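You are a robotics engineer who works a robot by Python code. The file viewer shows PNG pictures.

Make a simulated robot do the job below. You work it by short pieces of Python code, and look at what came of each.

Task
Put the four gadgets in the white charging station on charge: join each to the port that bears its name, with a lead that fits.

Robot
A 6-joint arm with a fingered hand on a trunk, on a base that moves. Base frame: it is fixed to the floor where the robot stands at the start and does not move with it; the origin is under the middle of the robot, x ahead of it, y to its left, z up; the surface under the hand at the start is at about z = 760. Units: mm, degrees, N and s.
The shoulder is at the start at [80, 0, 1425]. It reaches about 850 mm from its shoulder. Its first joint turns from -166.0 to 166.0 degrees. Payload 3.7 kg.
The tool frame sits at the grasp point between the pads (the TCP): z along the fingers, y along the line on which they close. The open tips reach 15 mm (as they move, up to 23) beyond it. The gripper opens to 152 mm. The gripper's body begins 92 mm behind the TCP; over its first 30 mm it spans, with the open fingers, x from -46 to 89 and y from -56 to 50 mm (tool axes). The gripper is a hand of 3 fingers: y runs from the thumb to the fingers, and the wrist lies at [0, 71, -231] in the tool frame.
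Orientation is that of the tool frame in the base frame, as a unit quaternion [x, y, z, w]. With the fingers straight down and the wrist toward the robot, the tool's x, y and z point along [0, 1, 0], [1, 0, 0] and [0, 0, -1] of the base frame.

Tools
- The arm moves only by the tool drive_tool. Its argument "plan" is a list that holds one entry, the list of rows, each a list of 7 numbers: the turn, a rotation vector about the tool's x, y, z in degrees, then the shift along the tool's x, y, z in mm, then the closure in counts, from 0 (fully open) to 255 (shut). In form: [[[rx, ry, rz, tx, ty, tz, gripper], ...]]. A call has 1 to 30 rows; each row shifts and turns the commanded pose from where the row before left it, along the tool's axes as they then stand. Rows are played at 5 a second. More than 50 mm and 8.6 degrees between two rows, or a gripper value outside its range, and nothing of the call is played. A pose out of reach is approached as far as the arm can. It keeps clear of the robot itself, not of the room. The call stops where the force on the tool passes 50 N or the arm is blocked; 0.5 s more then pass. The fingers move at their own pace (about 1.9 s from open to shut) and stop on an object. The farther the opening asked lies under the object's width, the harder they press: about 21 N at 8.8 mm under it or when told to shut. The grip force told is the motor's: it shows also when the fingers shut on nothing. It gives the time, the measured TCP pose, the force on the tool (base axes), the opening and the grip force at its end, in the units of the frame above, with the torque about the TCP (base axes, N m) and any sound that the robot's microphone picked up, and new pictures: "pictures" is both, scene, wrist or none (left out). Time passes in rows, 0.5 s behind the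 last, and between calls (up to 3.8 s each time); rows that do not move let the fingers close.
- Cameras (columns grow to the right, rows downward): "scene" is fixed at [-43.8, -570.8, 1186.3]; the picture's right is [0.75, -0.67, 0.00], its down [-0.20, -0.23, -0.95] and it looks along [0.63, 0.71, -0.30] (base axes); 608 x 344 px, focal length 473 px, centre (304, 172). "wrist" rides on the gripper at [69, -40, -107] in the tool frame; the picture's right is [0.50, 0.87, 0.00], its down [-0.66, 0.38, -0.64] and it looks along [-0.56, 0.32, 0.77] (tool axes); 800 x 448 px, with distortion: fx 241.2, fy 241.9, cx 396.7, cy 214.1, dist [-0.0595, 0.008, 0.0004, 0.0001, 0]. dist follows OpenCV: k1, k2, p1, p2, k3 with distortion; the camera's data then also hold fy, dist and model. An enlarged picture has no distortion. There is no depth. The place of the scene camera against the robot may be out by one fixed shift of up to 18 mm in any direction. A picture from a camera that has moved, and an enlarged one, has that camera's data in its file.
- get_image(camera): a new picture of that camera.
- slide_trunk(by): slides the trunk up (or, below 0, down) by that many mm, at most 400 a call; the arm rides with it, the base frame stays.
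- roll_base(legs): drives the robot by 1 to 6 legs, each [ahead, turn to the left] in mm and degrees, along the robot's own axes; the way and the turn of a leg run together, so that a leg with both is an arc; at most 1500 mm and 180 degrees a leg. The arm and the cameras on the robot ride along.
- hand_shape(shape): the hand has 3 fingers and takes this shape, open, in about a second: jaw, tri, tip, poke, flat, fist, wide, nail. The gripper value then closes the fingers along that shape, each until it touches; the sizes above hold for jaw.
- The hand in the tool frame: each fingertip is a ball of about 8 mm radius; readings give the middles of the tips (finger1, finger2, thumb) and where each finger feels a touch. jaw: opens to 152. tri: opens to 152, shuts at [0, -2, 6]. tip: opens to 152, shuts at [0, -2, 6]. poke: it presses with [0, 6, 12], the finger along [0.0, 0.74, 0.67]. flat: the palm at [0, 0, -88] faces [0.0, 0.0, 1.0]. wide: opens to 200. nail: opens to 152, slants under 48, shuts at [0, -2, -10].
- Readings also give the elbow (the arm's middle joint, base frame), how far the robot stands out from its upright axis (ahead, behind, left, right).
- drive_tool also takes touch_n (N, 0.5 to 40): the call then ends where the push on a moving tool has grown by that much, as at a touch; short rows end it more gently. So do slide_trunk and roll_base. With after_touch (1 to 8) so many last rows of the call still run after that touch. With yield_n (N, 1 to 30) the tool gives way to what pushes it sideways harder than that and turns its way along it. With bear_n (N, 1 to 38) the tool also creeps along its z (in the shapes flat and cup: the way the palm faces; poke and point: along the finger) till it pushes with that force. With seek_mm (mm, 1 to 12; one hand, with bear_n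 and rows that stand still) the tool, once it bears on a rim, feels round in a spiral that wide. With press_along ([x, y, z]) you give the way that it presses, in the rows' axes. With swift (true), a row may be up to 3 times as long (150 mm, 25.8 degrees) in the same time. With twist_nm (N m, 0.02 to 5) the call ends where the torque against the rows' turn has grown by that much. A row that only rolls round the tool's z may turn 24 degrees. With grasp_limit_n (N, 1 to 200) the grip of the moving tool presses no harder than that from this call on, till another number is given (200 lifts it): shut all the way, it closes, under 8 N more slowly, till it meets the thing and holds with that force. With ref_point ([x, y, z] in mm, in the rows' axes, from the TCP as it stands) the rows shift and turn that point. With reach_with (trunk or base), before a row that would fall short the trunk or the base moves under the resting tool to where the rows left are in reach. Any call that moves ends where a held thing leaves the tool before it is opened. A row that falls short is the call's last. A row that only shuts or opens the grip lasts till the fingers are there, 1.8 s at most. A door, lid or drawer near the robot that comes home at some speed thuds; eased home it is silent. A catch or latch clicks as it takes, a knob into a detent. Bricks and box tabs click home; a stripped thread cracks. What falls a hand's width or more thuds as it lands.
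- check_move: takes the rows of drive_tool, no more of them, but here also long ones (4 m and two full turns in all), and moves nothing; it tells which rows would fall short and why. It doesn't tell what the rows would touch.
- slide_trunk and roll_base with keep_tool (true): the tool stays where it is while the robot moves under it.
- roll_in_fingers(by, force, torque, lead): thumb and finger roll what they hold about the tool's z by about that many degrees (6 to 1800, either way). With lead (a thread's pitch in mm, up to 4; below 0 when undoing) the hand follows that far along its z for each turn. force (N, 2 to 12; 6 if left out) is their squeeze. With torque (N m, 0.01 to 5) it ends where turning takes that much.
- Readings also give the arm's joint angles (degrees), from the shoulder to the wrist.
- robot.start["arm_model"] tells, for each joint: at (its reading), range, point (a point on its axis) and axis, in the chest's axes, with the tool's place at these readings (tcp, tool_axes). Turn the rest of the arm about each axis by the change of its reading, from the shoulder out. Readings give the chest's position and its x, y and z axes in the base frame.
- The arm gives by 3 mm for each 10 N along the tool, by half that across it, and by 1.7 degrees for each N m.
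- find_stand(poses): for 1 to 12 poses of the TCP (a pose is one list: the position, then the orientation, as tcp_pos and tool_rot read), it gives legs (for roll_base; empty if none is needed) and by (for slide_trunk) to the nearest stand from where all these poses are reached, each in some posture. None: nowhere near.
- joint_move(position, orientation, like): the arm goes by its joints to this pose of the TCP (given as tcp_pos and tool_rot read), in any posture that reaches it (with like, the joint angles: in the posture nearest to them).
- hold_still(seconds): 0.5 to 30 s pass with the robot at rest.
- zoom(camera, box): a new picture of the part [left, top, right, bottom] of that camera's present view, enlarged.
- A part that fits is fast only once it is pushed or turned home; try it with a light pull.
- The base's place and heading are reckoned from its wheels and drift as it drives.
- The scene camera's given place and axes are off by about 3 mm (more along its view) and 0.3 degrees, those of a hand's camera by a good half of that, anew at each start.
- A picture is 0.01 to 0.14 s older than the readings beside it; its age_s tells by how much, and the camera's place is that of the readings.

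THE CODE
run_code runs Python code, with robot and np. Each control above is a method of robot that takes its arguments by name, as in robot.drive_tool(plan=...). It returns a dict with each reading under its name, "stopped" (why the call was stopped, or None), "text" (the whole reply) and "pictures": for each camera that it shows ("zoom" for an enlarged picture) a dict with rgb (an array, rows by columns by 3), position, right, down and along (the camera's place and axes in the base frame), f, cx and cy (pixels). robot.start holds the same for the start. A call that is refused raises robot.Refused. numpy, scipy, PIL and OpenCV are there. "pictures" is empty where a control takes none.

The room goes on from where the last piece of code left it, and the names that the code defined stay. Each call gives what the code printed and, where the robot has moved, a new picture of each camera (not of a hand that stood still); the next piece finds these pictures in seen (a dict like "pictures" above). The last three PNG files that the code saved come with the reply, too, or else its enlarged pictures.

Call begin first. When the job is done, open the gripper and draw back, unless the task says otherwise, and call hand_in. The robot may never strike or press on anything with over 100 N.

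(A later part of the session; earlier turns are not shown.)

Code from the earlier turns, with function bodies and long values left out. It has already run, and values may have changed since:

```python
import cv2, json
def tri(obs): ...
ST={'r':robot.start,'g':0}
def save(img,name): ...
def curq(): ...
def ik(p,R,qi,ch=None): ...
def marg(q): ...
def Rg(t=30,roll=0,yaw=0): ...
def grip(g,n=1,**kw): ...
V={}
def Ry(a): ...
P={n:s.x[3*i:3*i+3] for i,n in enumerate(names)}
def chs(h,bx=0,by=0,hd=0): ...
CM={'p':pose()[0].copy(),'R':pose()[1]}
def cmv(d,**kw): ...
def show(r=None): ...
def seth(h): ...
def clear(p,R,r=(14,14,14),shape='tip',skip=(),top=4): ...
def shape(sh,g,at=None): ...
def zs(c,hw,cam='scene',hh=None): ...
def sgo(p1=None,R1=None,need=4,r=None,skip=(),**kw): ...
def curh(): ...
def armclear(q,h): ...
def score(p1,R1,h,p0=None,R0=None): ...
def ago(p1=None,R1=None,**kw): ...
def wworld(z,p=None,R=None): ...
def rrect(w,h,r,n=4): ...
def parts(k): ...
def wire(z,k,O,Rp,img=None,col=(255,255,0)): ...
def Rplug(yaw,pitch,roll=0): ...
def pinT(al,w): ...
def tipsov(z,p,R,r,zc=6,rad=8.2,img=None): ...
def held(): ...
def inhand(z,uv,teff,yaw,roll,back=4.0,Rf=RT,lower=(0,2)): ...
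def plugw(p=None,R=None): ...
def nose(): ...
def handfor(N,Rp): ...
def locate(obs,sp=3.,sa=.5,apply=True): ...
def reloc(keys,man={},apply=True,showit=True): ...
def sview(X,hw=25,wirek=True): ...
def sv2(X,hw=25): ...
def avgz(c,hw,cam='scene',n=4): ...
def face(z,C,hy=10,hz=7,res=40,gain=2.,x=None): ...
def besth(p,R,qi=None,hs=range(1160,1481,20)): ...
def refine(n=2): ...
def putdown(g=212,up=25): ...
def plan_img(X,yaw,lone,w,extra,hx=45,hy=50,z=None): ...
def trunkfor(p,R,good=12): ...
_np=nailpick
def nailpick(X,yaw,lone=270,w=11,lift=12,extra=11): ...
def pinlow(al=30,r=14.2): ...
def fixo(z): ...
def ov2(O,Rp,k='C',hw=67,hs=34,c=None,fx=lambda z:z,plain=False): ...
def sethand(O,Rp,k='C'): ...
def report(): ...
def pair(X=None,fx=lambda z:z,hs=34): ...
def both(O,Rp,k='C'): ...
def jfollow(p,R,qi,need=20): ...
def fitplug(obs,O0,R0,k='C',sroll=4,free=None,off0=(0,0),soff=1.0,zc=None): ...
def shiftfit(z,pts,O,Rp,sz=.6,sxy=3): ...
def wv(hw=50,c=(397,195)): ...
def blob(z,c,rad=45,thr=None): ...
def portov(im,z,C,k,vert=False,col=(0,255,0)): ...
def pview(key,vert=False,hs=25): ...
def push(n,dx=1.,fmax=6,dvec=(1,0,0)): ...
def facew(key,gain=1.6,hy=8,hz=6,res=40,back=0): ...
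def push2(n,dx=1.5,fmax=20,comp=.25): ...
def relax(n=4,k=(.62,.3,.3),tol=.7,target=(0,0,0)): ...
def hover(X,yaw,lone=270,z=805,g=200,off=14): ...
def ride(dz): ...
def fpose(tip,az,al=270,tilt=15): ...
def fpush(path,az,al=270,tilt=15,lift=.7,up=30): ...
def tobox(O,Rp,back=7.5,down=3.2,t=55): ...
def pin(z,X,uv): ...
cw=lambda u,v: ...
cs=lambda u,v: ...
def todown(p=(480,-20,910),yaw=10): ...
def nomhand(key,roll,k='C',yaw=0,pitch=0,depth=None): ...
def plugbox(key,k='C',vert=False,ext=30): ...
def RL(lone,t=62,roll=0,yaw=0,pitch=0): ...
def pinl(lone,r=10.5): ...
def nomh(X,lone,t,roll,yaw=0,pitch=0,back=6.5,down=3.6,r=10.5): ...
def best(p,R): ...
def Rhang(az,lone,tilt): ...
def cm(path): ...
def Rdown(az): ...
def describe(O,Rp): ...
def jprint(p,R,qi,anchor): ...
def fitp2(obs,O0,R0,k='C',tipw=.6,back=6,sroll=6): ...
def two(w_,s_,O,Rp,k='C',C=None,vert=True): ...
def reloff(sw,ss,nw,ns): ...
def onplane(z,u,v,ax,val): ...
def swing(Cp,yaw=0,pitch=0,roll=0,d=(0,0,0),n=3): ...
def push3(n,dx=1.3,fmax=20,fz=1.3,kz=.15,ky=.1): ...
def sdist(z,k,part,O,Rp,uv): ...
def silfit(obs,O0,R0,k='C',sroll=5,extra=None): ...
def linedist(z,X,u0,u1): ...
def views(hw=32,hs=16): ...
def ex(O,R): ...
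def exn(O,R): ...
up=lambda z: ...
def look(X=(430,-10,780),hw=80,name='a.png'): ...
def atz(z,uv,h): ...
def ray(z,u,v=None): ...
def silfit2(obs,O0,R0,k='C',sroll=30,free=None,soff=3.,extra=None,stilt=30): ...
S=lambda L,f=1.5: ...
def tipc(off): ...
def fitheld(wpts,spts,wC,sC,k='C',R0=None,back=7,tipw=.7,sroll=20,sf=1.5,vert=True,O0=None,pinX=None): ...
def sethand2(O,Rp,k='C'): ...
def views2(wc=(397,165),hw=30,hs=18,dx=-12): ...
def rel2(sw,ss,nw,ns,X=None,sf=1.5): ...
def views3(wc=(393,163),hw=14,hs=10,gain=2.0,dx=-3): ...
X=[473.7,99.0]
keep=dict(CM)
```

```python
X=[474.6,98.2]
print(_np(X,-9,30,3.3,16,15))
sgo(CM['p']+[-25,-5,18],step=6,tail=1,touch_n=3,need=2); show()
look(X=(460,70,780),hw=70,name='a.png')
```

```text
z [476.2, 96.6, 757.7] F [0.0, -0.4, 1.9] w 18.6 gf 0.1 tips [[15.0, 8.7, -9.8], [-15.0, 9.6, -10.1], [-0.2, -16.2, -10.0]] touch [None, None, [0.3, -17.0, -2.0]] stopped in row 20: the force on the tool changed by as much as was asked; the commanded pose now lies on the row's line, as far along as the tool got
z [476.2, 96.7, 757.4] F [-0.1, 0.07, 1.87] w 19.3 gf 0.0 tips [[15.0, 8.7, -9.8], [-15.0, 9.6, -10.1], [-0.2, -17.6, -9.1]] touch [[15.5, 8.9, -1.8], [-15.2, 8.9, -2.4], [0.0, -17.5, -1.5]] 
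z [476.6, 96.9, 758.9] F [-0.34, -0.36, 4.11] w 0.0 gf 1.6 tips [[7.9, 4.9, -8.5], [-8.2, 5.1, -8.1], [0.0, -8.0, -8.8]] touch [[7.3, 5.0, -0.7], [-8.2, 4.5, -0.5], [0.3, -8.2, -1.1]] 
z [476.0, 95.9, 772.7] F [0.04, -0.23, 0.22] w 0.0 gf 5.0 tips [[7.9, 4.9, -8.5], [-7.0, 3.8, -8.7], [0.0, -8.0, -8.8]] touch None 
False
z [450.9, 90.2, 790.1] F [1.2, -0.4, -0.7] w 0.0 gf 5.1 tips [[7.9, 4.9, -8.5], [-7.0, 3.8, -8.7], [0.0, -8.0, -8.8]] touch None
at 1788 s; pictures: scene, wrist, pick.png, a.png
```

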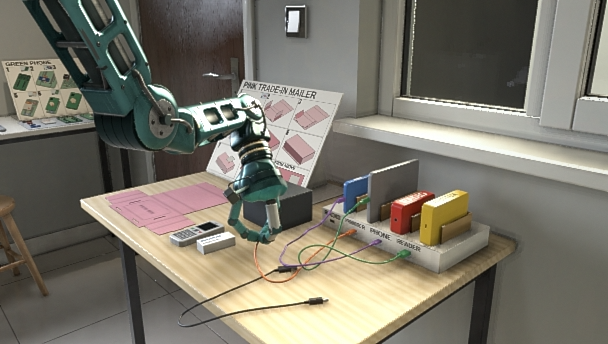

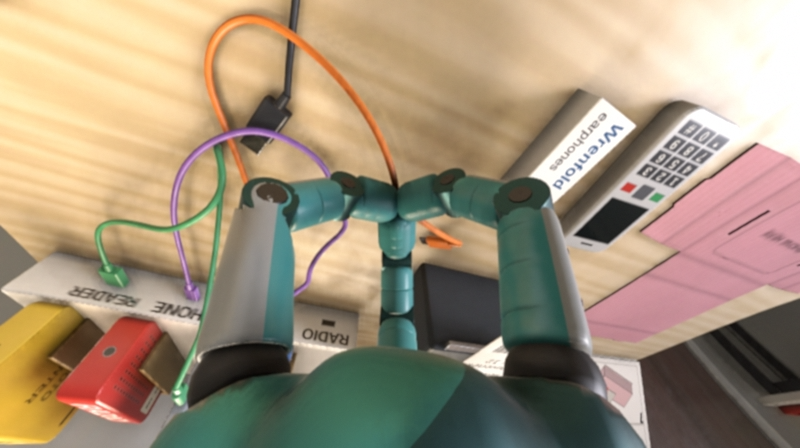

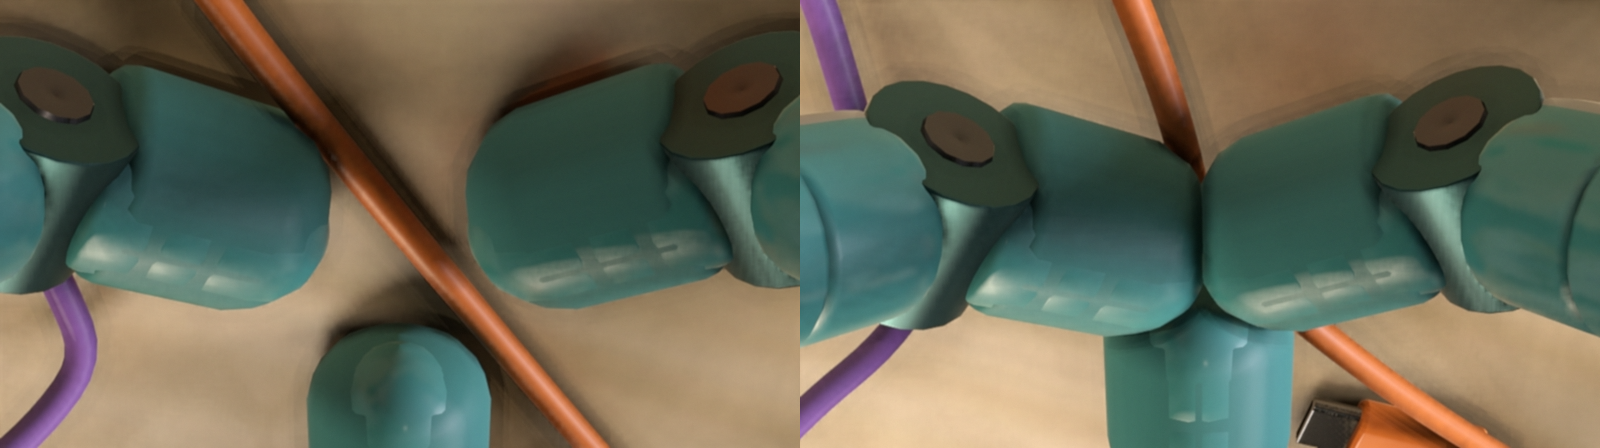

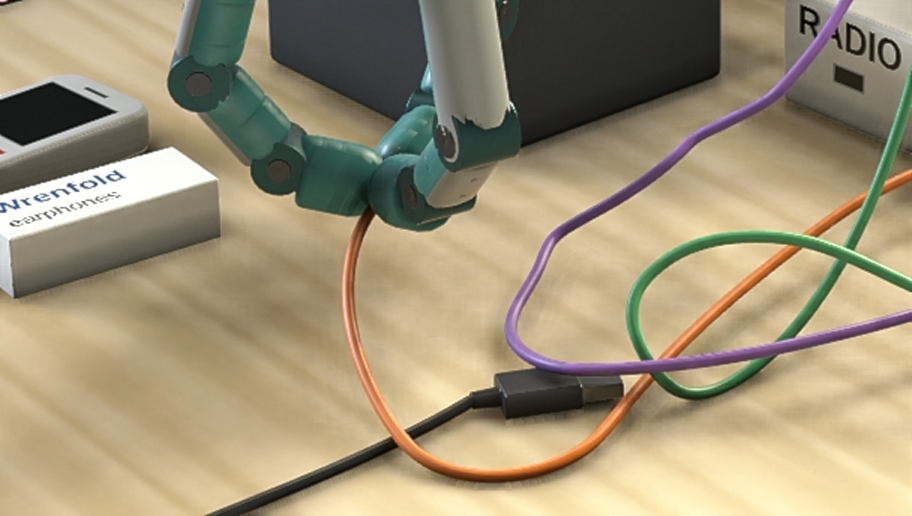

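```python
ago([430,78,815],Rg(0,0,0),step=8,astep=5,tail=1,touch_n=3); 
ride(25)
ago([400,65,840],Rg(0,0,25),step=8,astep=5,tail=1,touch_n=3); show()
ride(1468-curh()) if False else seth(1455)
ago([355,58,835],Rg(0,0,62),step=8,astep=5,tail=1,touch_n=3); show()
ago([322,56,822],Rg(0,0,95),step=8,astep=5,tail=2,touch_n=3); show(); print(curq(),curh())
look(X=(340,40,780),hw=85,name='a.png'); V['w']=wworld(zs([440,225],80,'wrist')); save(V['w']['rgb'],'b.png')
```

```text
z [399.0, 64.8, 838.4] F [0.7, -0.3, -0.1] w 0.0 gf 4.4 tips [[7.9, 4.9, -8.5], [-7.0, 3.8, -8.7], [0.0, -8.0, -8.8]] touch None 
z [356.2, 58.6, 835.3] F [-0.8, 0.1, -0.4] w 0.0 gf 5.0 tips [[7.9, 4.9, -8.5], [-7.0, 3.8, -8.7], [0.0, -8.0, -8.8]] touch None 
z [322.9, 55.5, 824.5] F [0.05, -0.44, -0.06] w 0.0 gf 5.1 tips [[7.9, 4.9, -8.5], [-7.0, 3.8, -8.7], [0.0, -8.0, -8.8]] touch None 
[ -16.2  -18.6  101.5  -10.4  -44.  -163.8] 1455.0
at 1800 s; pictures: scene, wrist, a.png, b.png
```

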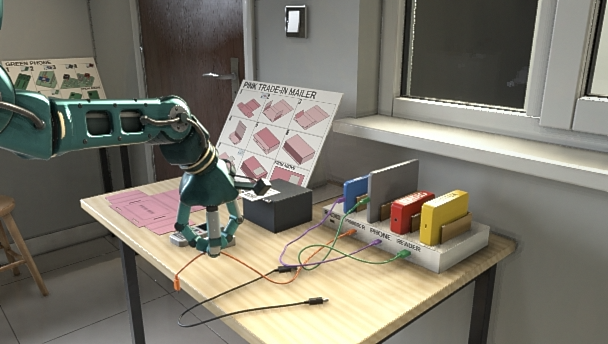

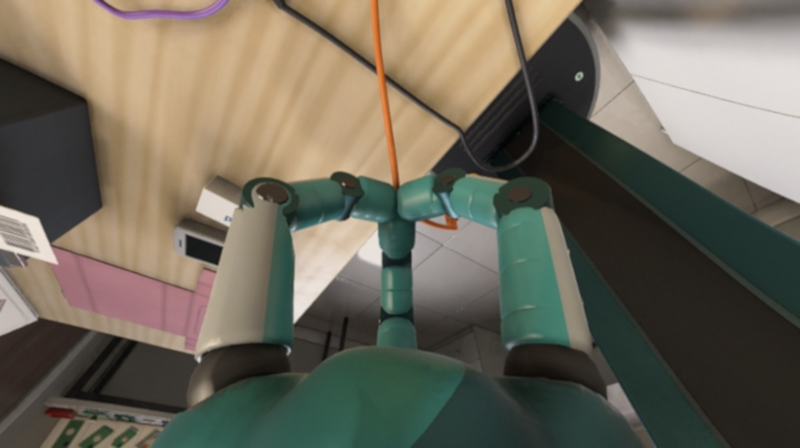

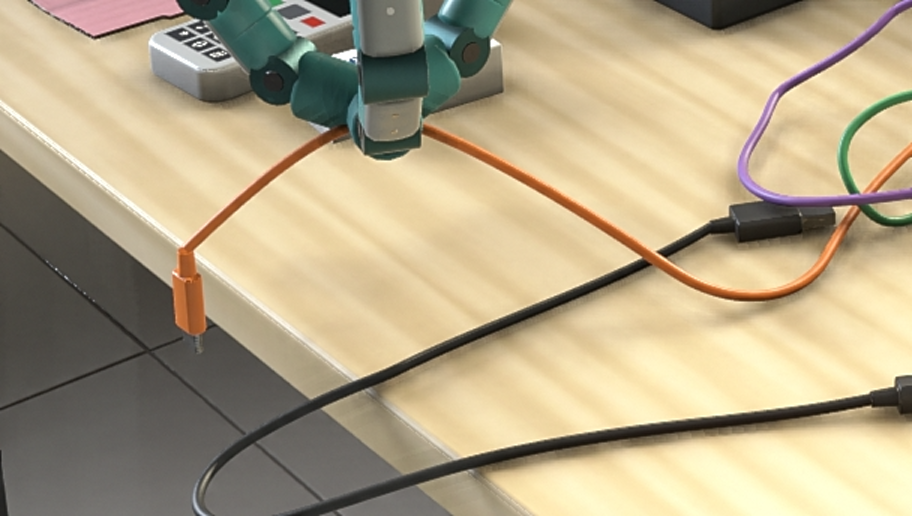

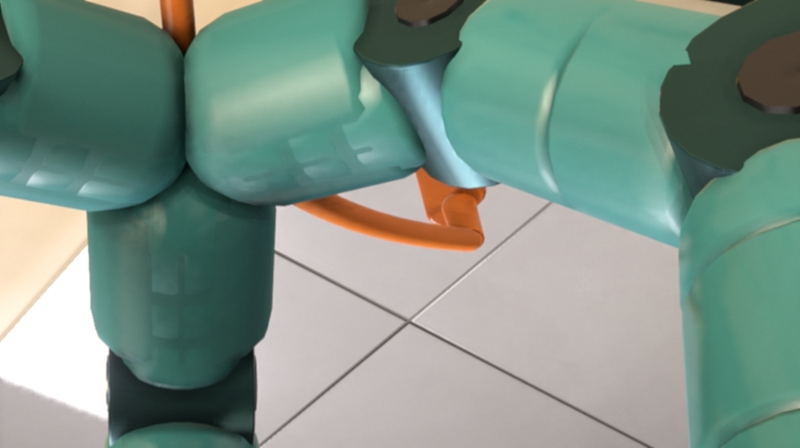

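```python
print(tri([(V['w'],472,239),(V['os'],186/1.5,250/1.5)]))
ago([319,60,772],step=8,tail=1,touch_n=3)
r=cmv([0,0,755-CM['p'][2]],step=1.5,touch_n=1.5,quiet=True); show()
look(X=(300,50,760),hw=60,name='a.png')
for g in (249,244,238,230,220): grip(g,2,grasp_limit_n=200)
cmv([0,0,30],step=6,quiet=True,tail=2)
look(X=(300,50,760),hw=60,name='b.png')
```

```text
(array([262.8 ,  65.63, 801.12]), array([0.61, 0.61]))
z [319.5, 60.7, 759.7] F [0.1, 0.4, 0.5] w 0.0 gf 5.6 tips [[8.5, 3.7, -8.7], [-7.0, 3.8, -8.7], [0.0, -8.0, -8.8]] touch None stopped in row 12: the force on the tool changed by as much as was asked; the commanded pose now lies on the row's line, as far along as the tool got
at 1811 s; pictures: scene, wrist, a.png, b.png
```

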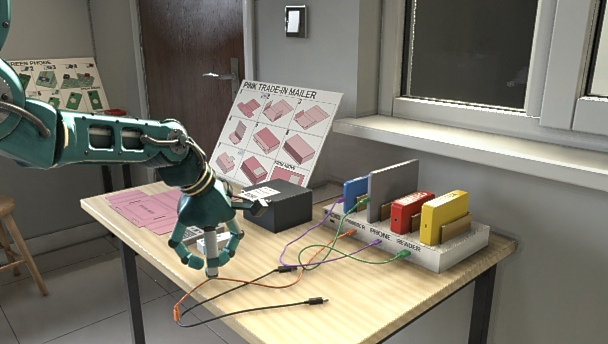

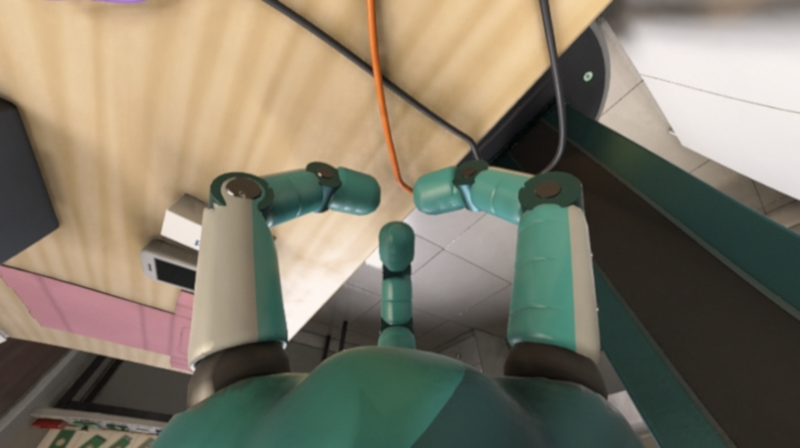

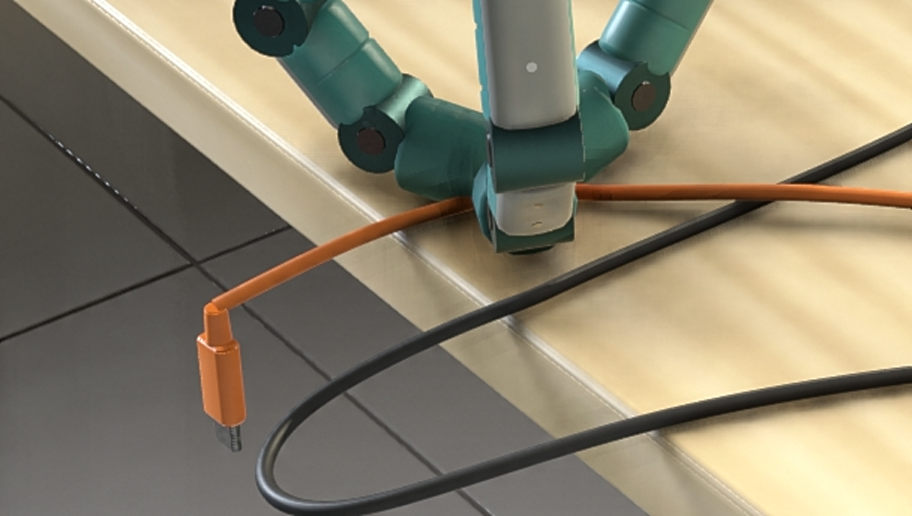

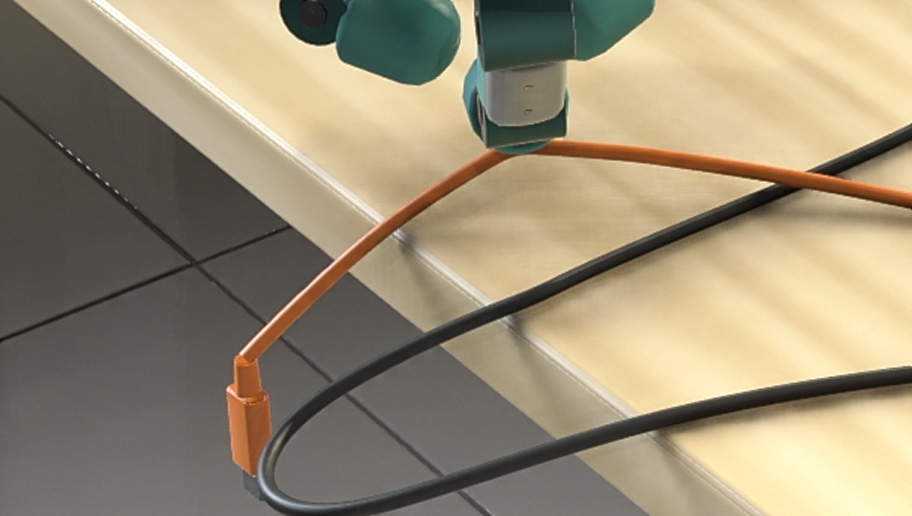

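```python
ago([320,60,860],Rg(0,0,60),step=20,astep=7); shape('tip',222)
ago([262,72,800],Rg(0,0,62),step=15,astep=6,tail=2); refine(1)
wA=wworld(zs([397,160],60,'wrist')); save(wA['rgb'],'a.png')
sgo([258,68,797],Rg(0,0,15),step=15,astep=6,tail=2); refine(1)
wB=wworld(zs([397,160],60,'wrist')); save(wB['rgb'],'b.png')
look(X=(258,72,735),hw=22,name='c.png')
```

```text
refine [ 0.63 -1.23  0.43] [ 0.18 -0.16 -0.15]
refine [0.   1.17 0.  ] [-0.32  0.11  0.44]
at 1823 s; pictures: scene, wrist, a.png, b.png, c.png
```

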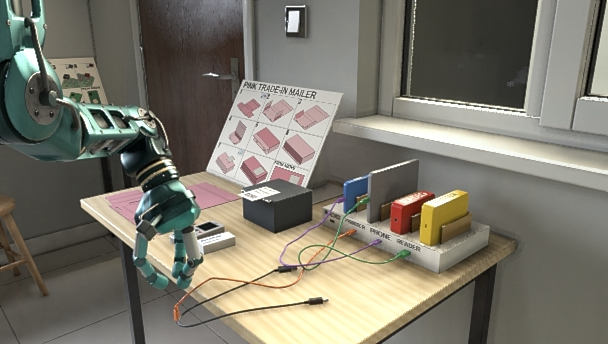

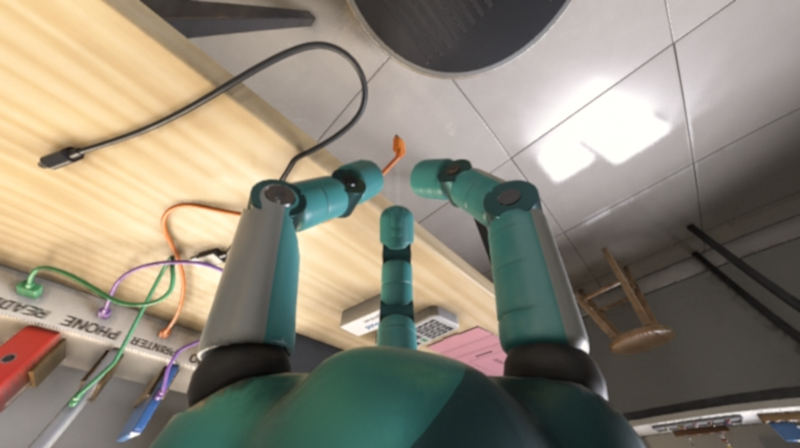

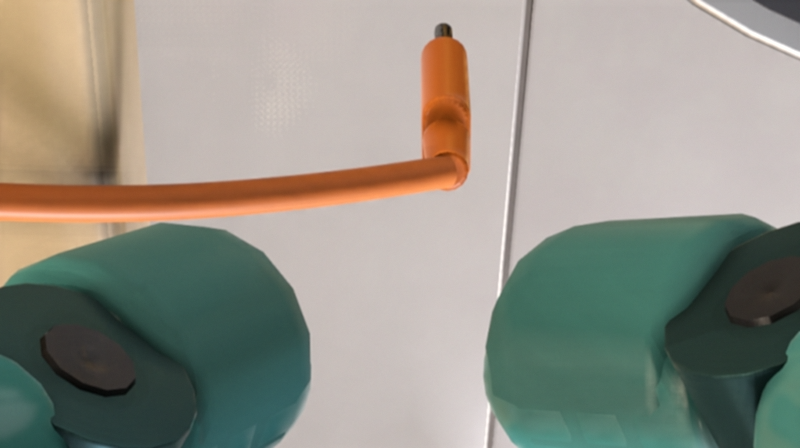

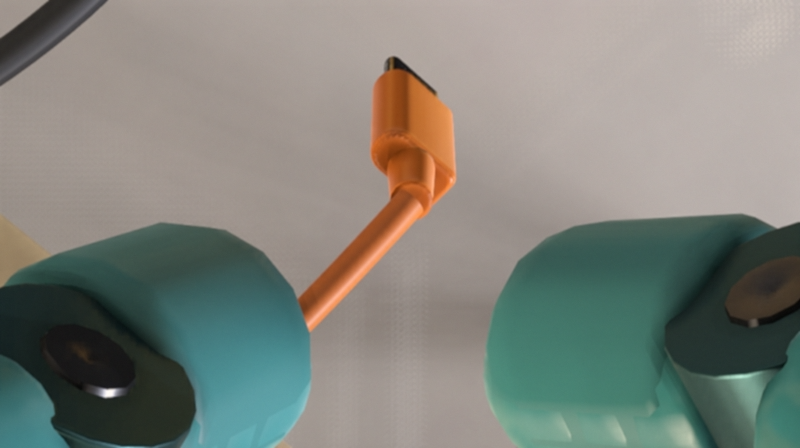

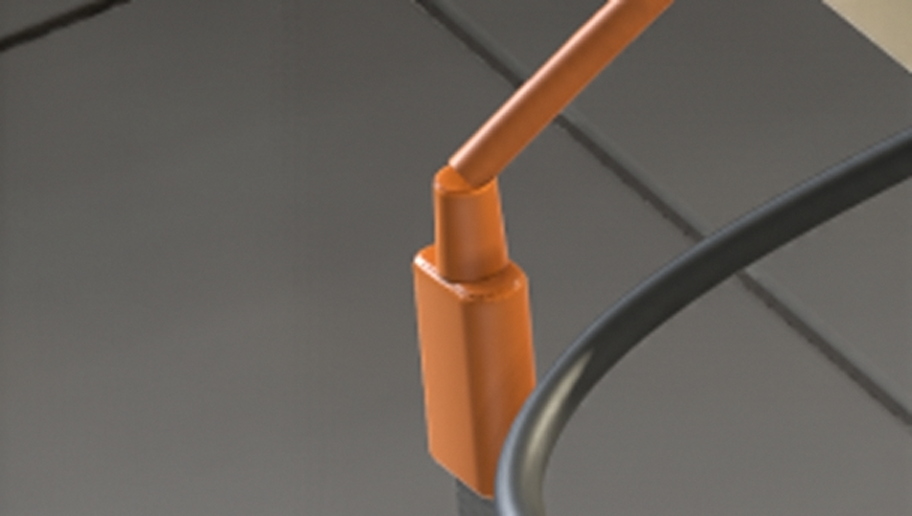

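```python
s_=V['os']
obs=[(wA,0,uv) for uv in [(421,60),(422,140),(428,42),(445,37),(463,45),(468,80),(470,135)]]+[(wA,1,uv) for uv in [(435,30),(443,23),(452,30)]]+[(wA,2,uv) for uv in [(468,172),(450,189)]]
obs+=[(wB,0,uv) for uv in [(372,150),(374,85),(388,70),(405,70),(430,90),(452,110),(456,175),(445,193)]]+[(wB,1,uv) for uv in [(384,63),(393,56),(415,72),(436,91)]]+[(wB,2,uv) for uv in [(388,185),(433,195)]]
obs+=[(s_,0,uv) for uv in S([(414,262),(421,350),(430,452),(455,477),(488,497),(535,380),(527,278),(425,247)])]+[(s_,2,uv) for uv in S([(433,185),(435,240),(503,220),(448,166)])]+[(s_,1,uv) for uv in S([(456,500)])]
O,Rp=silfit2(obs,np.array([258,72,730.]),Rdown(90),free=s_,soff=1.0)
save(np.hstack([wire(wA,'C',O,Rp)[:,250:600],wire(wB,'C',O,Rp)[:,250:600],cv2.resize(wire(V['os2'],'C',O,Rp),(792,448))[:,250:600]]),'a.png')
for yaw in (25,30,35):
  for dx,tl in ((0,0),(-4,0),(0,-8)):
    print(yaw,dx,tl,clear(O+[dx,0,11.5],Ry(tl)*Rg(0,0,yaw),(14,)*3,top=2))
```

```text
res [-0.33 -0.29 -0.06  0.29  0.05 -0.07 -0.14 -0.08  0.5   0.24 -0.05 -0.47 -0.47 -0.07 -0.22 -0.48 -0.35  0.1   0.32  0.26  0.13 -0.06 -0.14 -0.15  0.07  0.11
  0.01  0.07  0.1  -0.1  -0.21 -0.21 -0.13  0.19 -0.12 -0.08  0.2  -0.43  0.08] off [0.75 1.68]
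O [257.5  70.3 733. ] axis [-0.    0.01 -1.  ] wide az 93.2
25 0 0 [(3.0, 'table', 'f21'), (8.4, 'table', 'th1')]
25 -4 0 [(6.6, 'table', 'f21'), (12.2, 'table', 'th1')]
25 0 -8 [(6.2, 'table', 'f21'), (10.6, 'table', 'f20')]
30 0 0 [(5.6, 'table', 'f21'), (5.6, 'table', 'th1')]
30 -4 0 [(9.3, 'table', 'f21'), (9.3, 'table', 'th1')]
30 0 -8 [(8.7, 'table', 'f21'), (8.7, 'table', 'th1')]
35 0 0 [(3.0, 'table', 'th1'), (8.4, 'table', 'f21')]
35 -4 0 [(6.6, 'table', 'th1'), (12.2, 'table', 'f21')]
35 0 -8 [(6.2, 'table', 'th1'), (10.6, 'table', 'th0')]
at 1823 s; pictures: a.png
```

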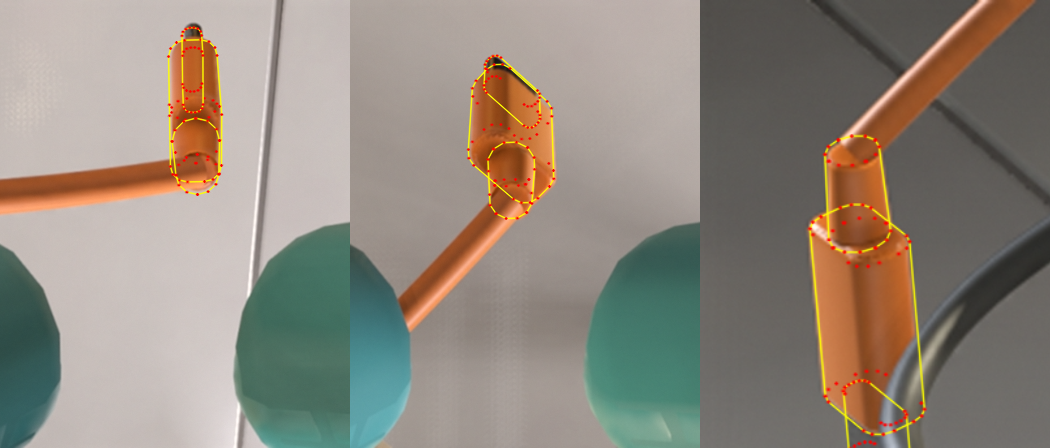

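```python
for c in range(-30,91,15):
    R=RL(c,90); p=P['yellow']+[-29,0,0]
    out=[]
    for h in (1260,1300,1340):
        q,e=ik(p,R,[25,8,61,104,-59,-25-c],chs(h)); out.append((round(float(marg(q))),round(float(e)),round(armclear(q,h))))
    print(c,out,q.round(),clear(p,R,(10,10,10),top=1))
Rq=Rg(0,0,32); Rp=Rdown(93)
sgo(O+[0,0,36],Rq,g=229,step=8,astep=5,tail=1,need=1)
r=sgo(O+[0,0,20],Rq,step=2,tail=2,touch_n=1.2,need=0); show()
ov2(O,Rp,'C',hw=50,hs=30,c=[397,185])
```

```text
-30 [(34, 0, -14), (11, 4, -10), (11, 30, 18)] [ 34.  29.  13. 117. -88. -26.] [(-0.4, 'table', 'wrist')]
-15 [(36, 0, 3), (28, 0, 3), (11, 21, 25)] [ 35.  30.  13. 108. -84. -36.] [(12.6, 'yellow', 'f10')]
0 [(39, 0, 21), (37, 0, 21), (11, 10, 31)] [ 36.  31.  13. 100. -79. -46.] [(12.6, 'yellow', 'f10')]
15 [(41, 0, 39), (42, 0, 39), (24, 0, 39)] [ 36.  26.  26.  92. -72. -49.] [(12.6, 'yellow', 'f10')]
30 [(45, 0, 56), (47, 0, 56), (41, 0, 56)] [ 35.  20.  43.  81. -65. -46.] [(12.6, 'yellow', 'f10')]
45 [(48, 0, 71), (53, 0, 71), (51, 0, 71)] [ 33.  16.  53.  71. -58. -47.] [(12.6, 'yellow', 'f10')]
60 [(53, 0, 82), (58, 0, 82), (58, 0, 82)] [ 31.  13.  60.  60. -51. -48.] [(12.6, 'yellow', 'f10')]
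75 [(58, 0, 89), (65, 0, 89), (63, 0, 89)] [ 29.  11.  65.  49. -43. -49.] [(12.6, 'yellow', 'f10')]
90 [(57, 0, 92), (67, 0, 92), (66, 0, 92)] [ 26.   9.  68.  36. -35. -48.] [(12.6, 'yellow', 'f10')]
z [257.5, 71.6, 752.9] F [0.12, -0.16, -0.02] w 15.1 gf 0.2 tips [[13.4, 8.2, 6.0], [-13.8, 8.6, 5.7], [-0.1, -16.8, 5.5]] touch None
at 1826 s; pictures: scene, wrist, a.png, b.png
```

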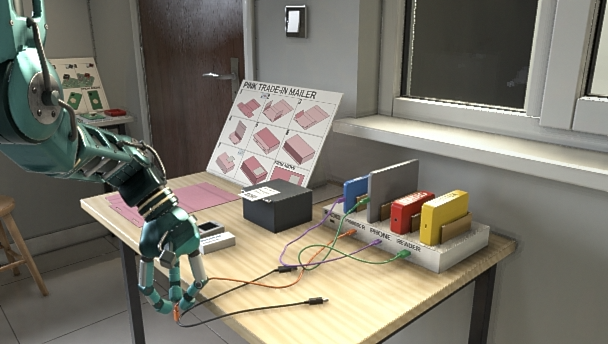

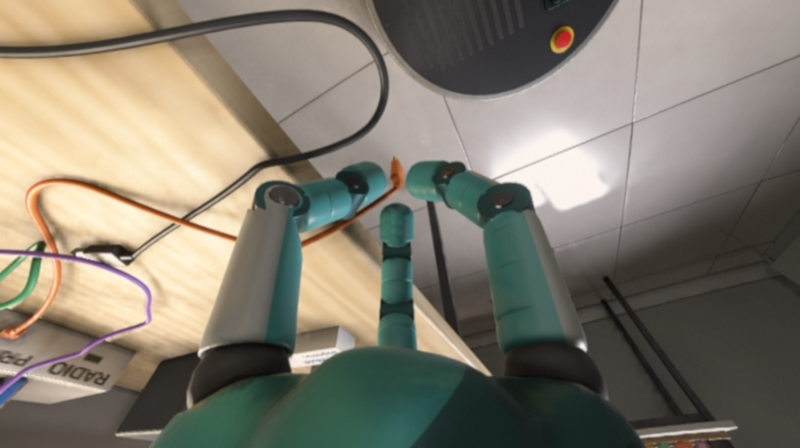

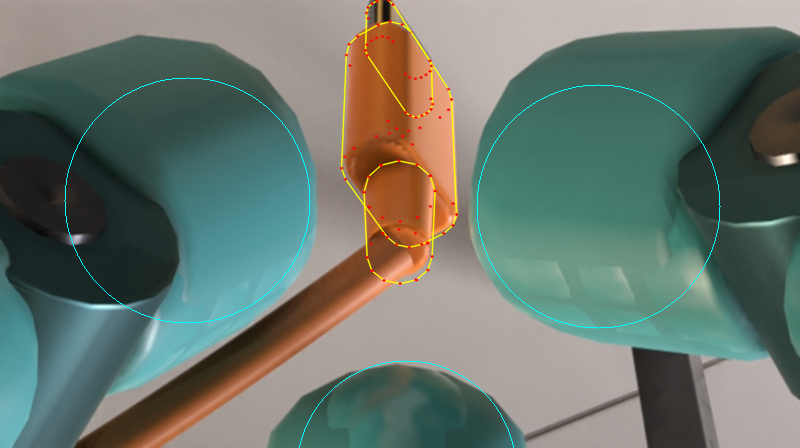

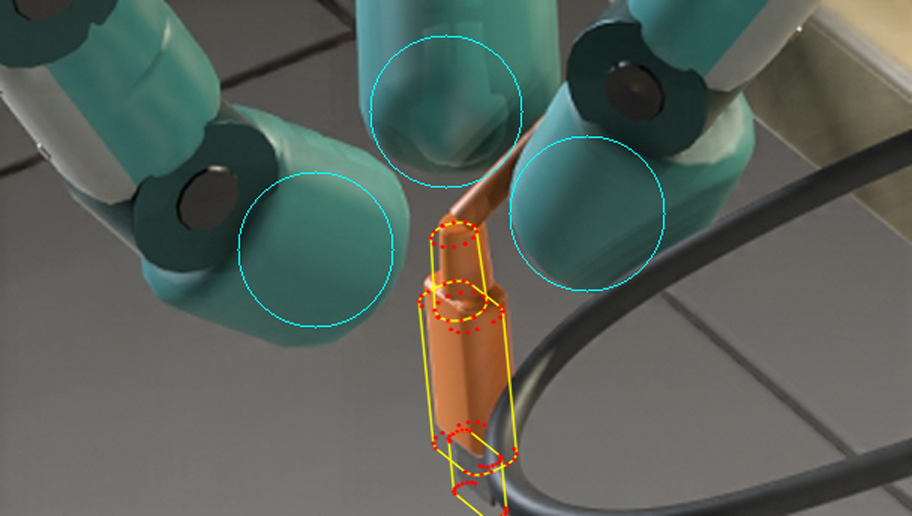

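```python
r=sgo(O+[-0.5,0,12],Rg(0,0,27),step=1.5,astep=2,tail=2,touch_n=1.2,need=0); show()
grip(238,2,grasp_limit_n=3); grip(249,3,grasp_limit_n=3); show()
sgo(O+[-8,0,15],Rg(0,0,30),step=2,astep=2,tail=1,touch_n=2,need=0); show()
sgo(None,Rg(0,0,48),step=2,astep=4,tail=2,touch_n=2,need=2); show(); print([k for k in ST['r'] if k.startswith('out')])
ov2(O+[-8,0,3],Rdown(114),'C',hw=50,hs=30,c=[397,185])
```

```text
z [256.1, 68.6, 745.2] F [0.18, 0.03, 0.06] w 15.1 gf 0.1 tips [[13.4, 8.2, 6.0], [-13.8, 8.6, 5.7], [-0.1, -16.8, 5.5]] touch None 
z [256.0, 68.5, 745.1] F [0.01, -0.03, -0.11] w 6.4 gf 3.2 tips [[8.0, 4.8, 5.6], [-7.5, 5.2, 4.9], [0.1, -9.6, 4.4]] touch [[2.4, 0.9, 6.2], [-2.1, 1.6, 5.8], [0.3, -3.8, 6.7]] 
z [248.4, 70.4, 746.4] F [-0.1, 0.6, -0.1] w 6.4 gf 3.1 tips [[8.0, 4.8, 5.6], [-7.5, 5.2, 4.9], [0.1, -9.6, 4.4]] touch [[1.8, 0.4, 6.2], [-1.9, 0.8, 5.3], [0.5, -2.9, 7.3]] 
z [248.7, 70.4, 748.1] F [0.3, 0.15, -0.25] w 6.4 gf 2.9 tips [[8.0, 4.8, 5.6], [-7.5, 5.2, 4.9], [0.1, -9.6, 4.4]] touch [[2.3, 1.2, 5.9], [-2.3, 1.4, 6.3], [0.0, -3.6, 7.3]] 
[]
at 1833 s; pictures: scene, wrist, a.png, b.png
```

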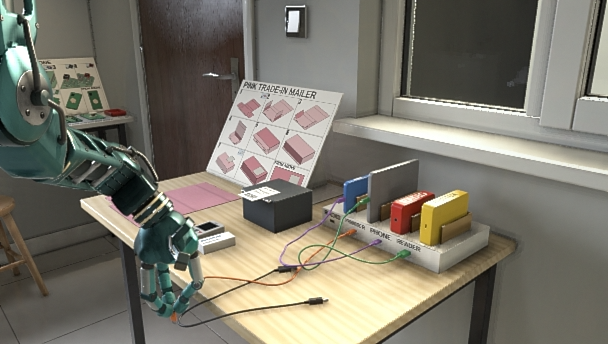

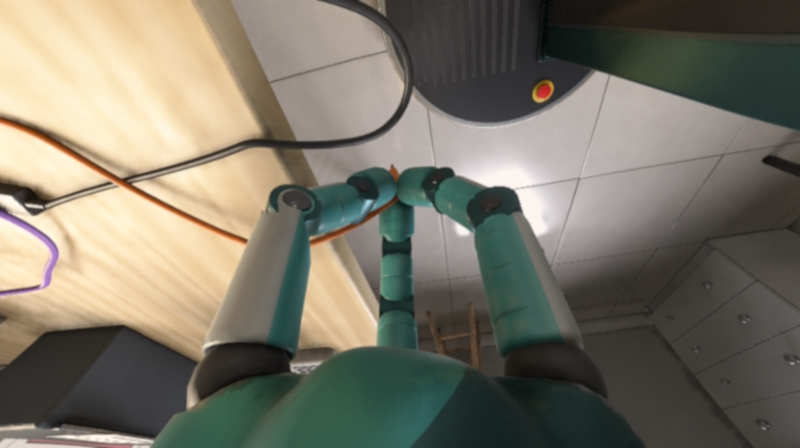

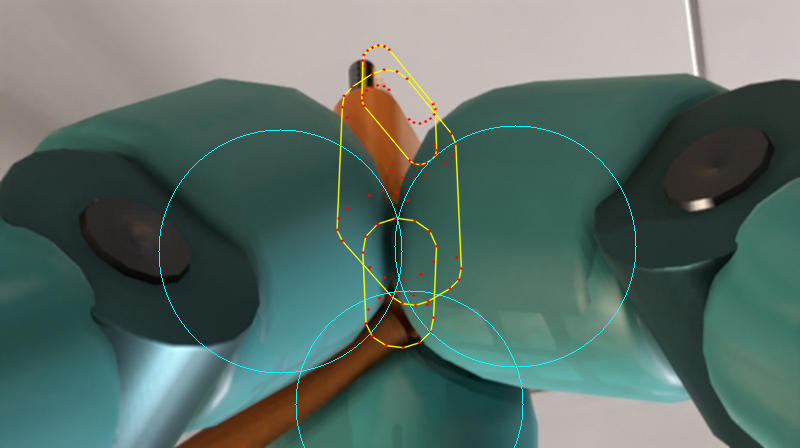

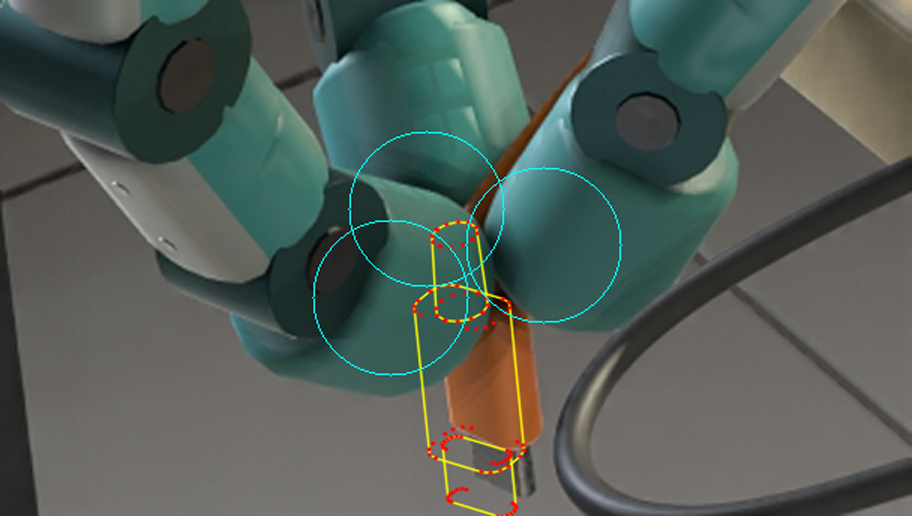

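```python
grip(238,2,grasp_limit_n=200); grip(231,2); show()
sgo(None,Rg(0,0,14),step=2,astep=5,tail=3,touch_n=2,need=1); show()
O1=CM['p']-[0,0,12]
ov2(O1,Rdown(114),'C',hw=50,hs=30,c=[397,185])
```

```text
z [248.6, 70.3, 748.2] F [0.0, -0.31, 0.02] w 14.2 gf 0.0 tips [[13.2, 7.7, 5.3], [-13.2, 8.3, 5.7], [-0.6, -15.7, 6.0]] touch None 
z [248.2, 70.2, 748.6] F [0.0, -0.34, 0.13] w 14.3 gf 0.0 tips [[14.5, 8.3, 5.4], [-13.2, 8.3, 5.7], [-0.6, -15.7, 6.0]] touch None
at 1837 s; pictures: scene, wrist, a.png, b.png
```

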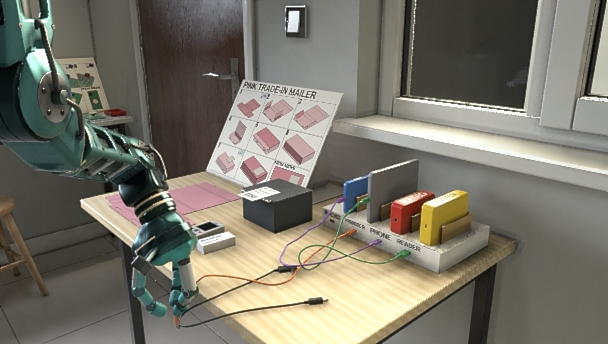

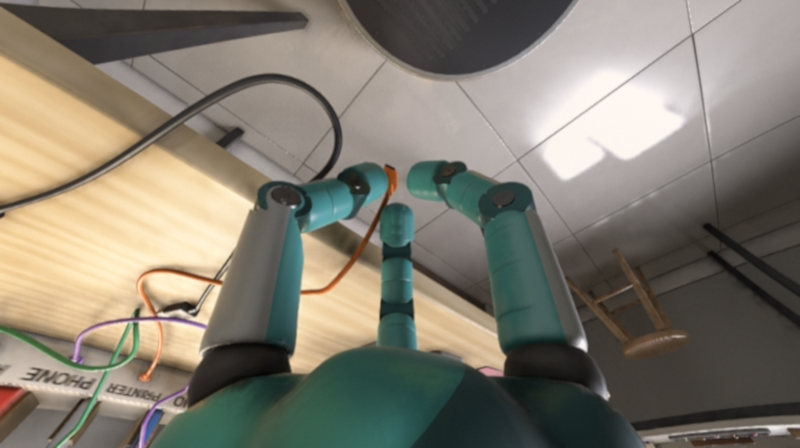

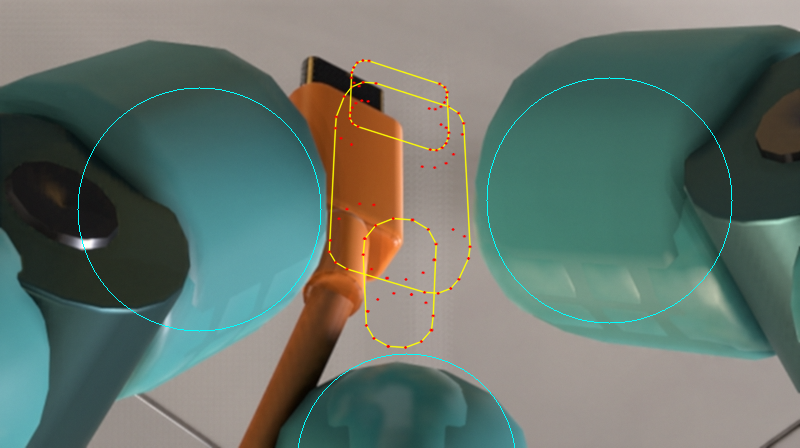

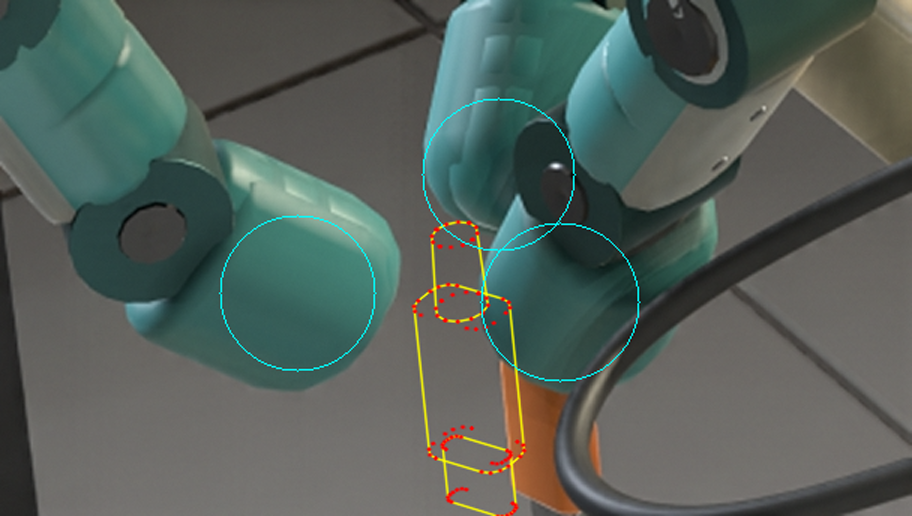

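```python
w3,s3=V['w'],V['os']
obs=[(w3,0,uv) for uv in [(291,92),(310,81),(350,98),(392,117),(403,135),(403,235),(388,266)]]+[(w3,1,uv) for uv in [(301,70),(310,56),(345,71),(380,90),(385,105)]]+[(w3,2,uv) for uv in [(303,290),(362,298),(368,240)]]
obs+=[(s3,0,uv) for uv in S([(500,370),(506,430),(515,492),(545,508),(598,435),(600,470)])]
O,Rp=silfit2(obs,np.array([256,71,729.]),Rdown(108),free=s3,soff=.8,stilt=3)
two(w3,V['os2'],O,Rp)
for yaw in (15,20,25,30,35,40,45):
    print(yaw,clear(O+[0,0,12],Rg(0,0,yaw),(12,)*3,top=1),clear(O+[0,0,12],Ry(-8)*Rg(0,0,yaw),(12,)*3,top=1),clear(O+[-8,0,16],Rg(0,0,yaw),(12,)*3,top=1))
```

```text
res [ 0.1  -0.08 -0.3  -0.09  0.22  0.23 -0.15 -0.11  0.21  0.13 -0.01 -0.05 -0.19 -0.16 -0.11  0.06  0.04 -0.07  0.02  0.12 -0.01] off [1.24 0.8 ]
O [257.1  70.5 726.3] axis [-0. -0. -1.] wide az 105.1
15 [(-2.3, 'table', 'f21')] [(1.3, 'table', 'f21')] [(6.1, 'table', 'f21')]
20 [(0.1, 'table', 'f21')] [(3.6, 'table', 'f21')] [(8.5, 'table', 'f21')]
25 [(2.7, 'table', 'f21')] [(6.1, 'table', 'f21')] [(11.0, 'table', 'f21')]
30 [(5.5, 'table', 'f21')] [(8.8, 'table', 'f21')] [(13.8, 'table', 'f21')]
35 [(2.7, 'table', 'th1')] [(6.1, 'table', 'th1')] [(11.0, 'table', 'th1')]
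40 [(0.1, 'table', 'th1')] [(3.6, 'table', 'th1')] [(8.5, 'table', 'th1')]
45 [(-2.3, 'table', 'th1')] [(1.3, 'table', 'th1')] [(6.1, 'table', 'th1')]
at 1837 s; pictures: a.png
```

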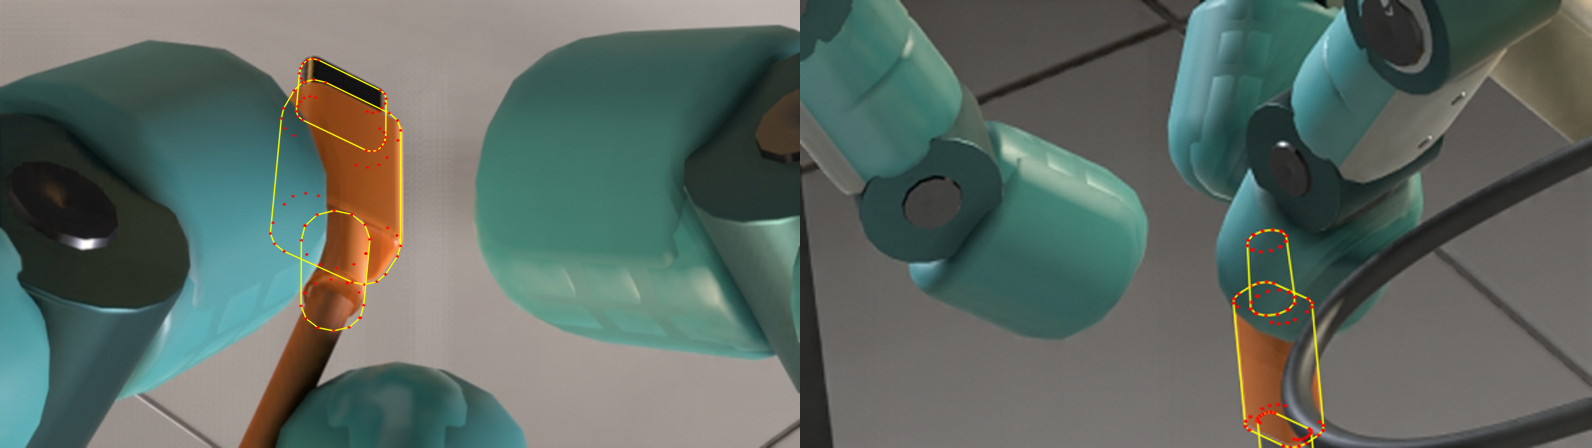

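```python
def stroke(O,y0=22,y1=54,lift=(-4,0,9)):
    sgo(O+[-1,0,26],Rg(0,0,y0),g=229,step=4,astep=4,tail=1,touch_n=1.5,need=-1)
    r=sgo(O+[-1,0,12],step=1.5,tail=1,touch_n=1.2,need=-1); show()
    grip(238,2,grasp_limit_n=3); grip(252,3,grasp_limit_n=4); show()
    sgo(O+[-1,0,12]+lift,step=2,tail=1,touch_n=2,need=-1)
    sgo(None,Rg(0,0,y1),step=2,astep=4,tail=2,touch_n=2,need=-1); show()
    ov2(CM['p']-[0,0,12],Rdown(135),'C',hw=50,hs=30,c=[397,185]); save(V['w']['rgb'],'c.png')
    grip(238,2,grasp_limit_n=200); grip(226,3)
    sgo(O+[0,0,40],step=5,tail=1,need=-1); sgo(None,Rg(0,0,25),astep=6,tail=4)
stroke(O)
ov2(O,Rdown(135),'C',hw=50,hs=30,c=[397,165])
```

```text
z [254.9, 70.2, 738.7] F [0.6, 0.3, 1.0] w 15.3 gf 0.1 tips [[14.5, 8.3, 5.4], [-13.2, 8.3, 5.7], [0.2, -15.8, 6.0]] touch None 
z [254.9, 70.1, 738.8] F [-0.03, 0.0, -0.03] w 0.0 gf 3.4 tips [[7.4, 4.2, 6.7], [-7.9, 4.7, 7.9], [0.1, -9.0, 8.4]] touch [[2.7, 1.3, 9.9], [-1.4, 0.2, 10.5], [-0.1, -1.7, 9.6]] 
z [251.3, 70.1, 747.2] F [0.07, -0.31, -0.02] w 0.0 gf 3.6 tips [[7.4, 4.2, 6.7], [-7.9, 4.7, 7.9], [0.1, -9.0, 8.4]] touch [[1.8, 0.8, 9.5], [-2.3, 0.7, 11.1], [0.3, -1.2, 10.6]]
at 1852 s; pictures: scene, wrist, c.png, a.png, b.png
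```

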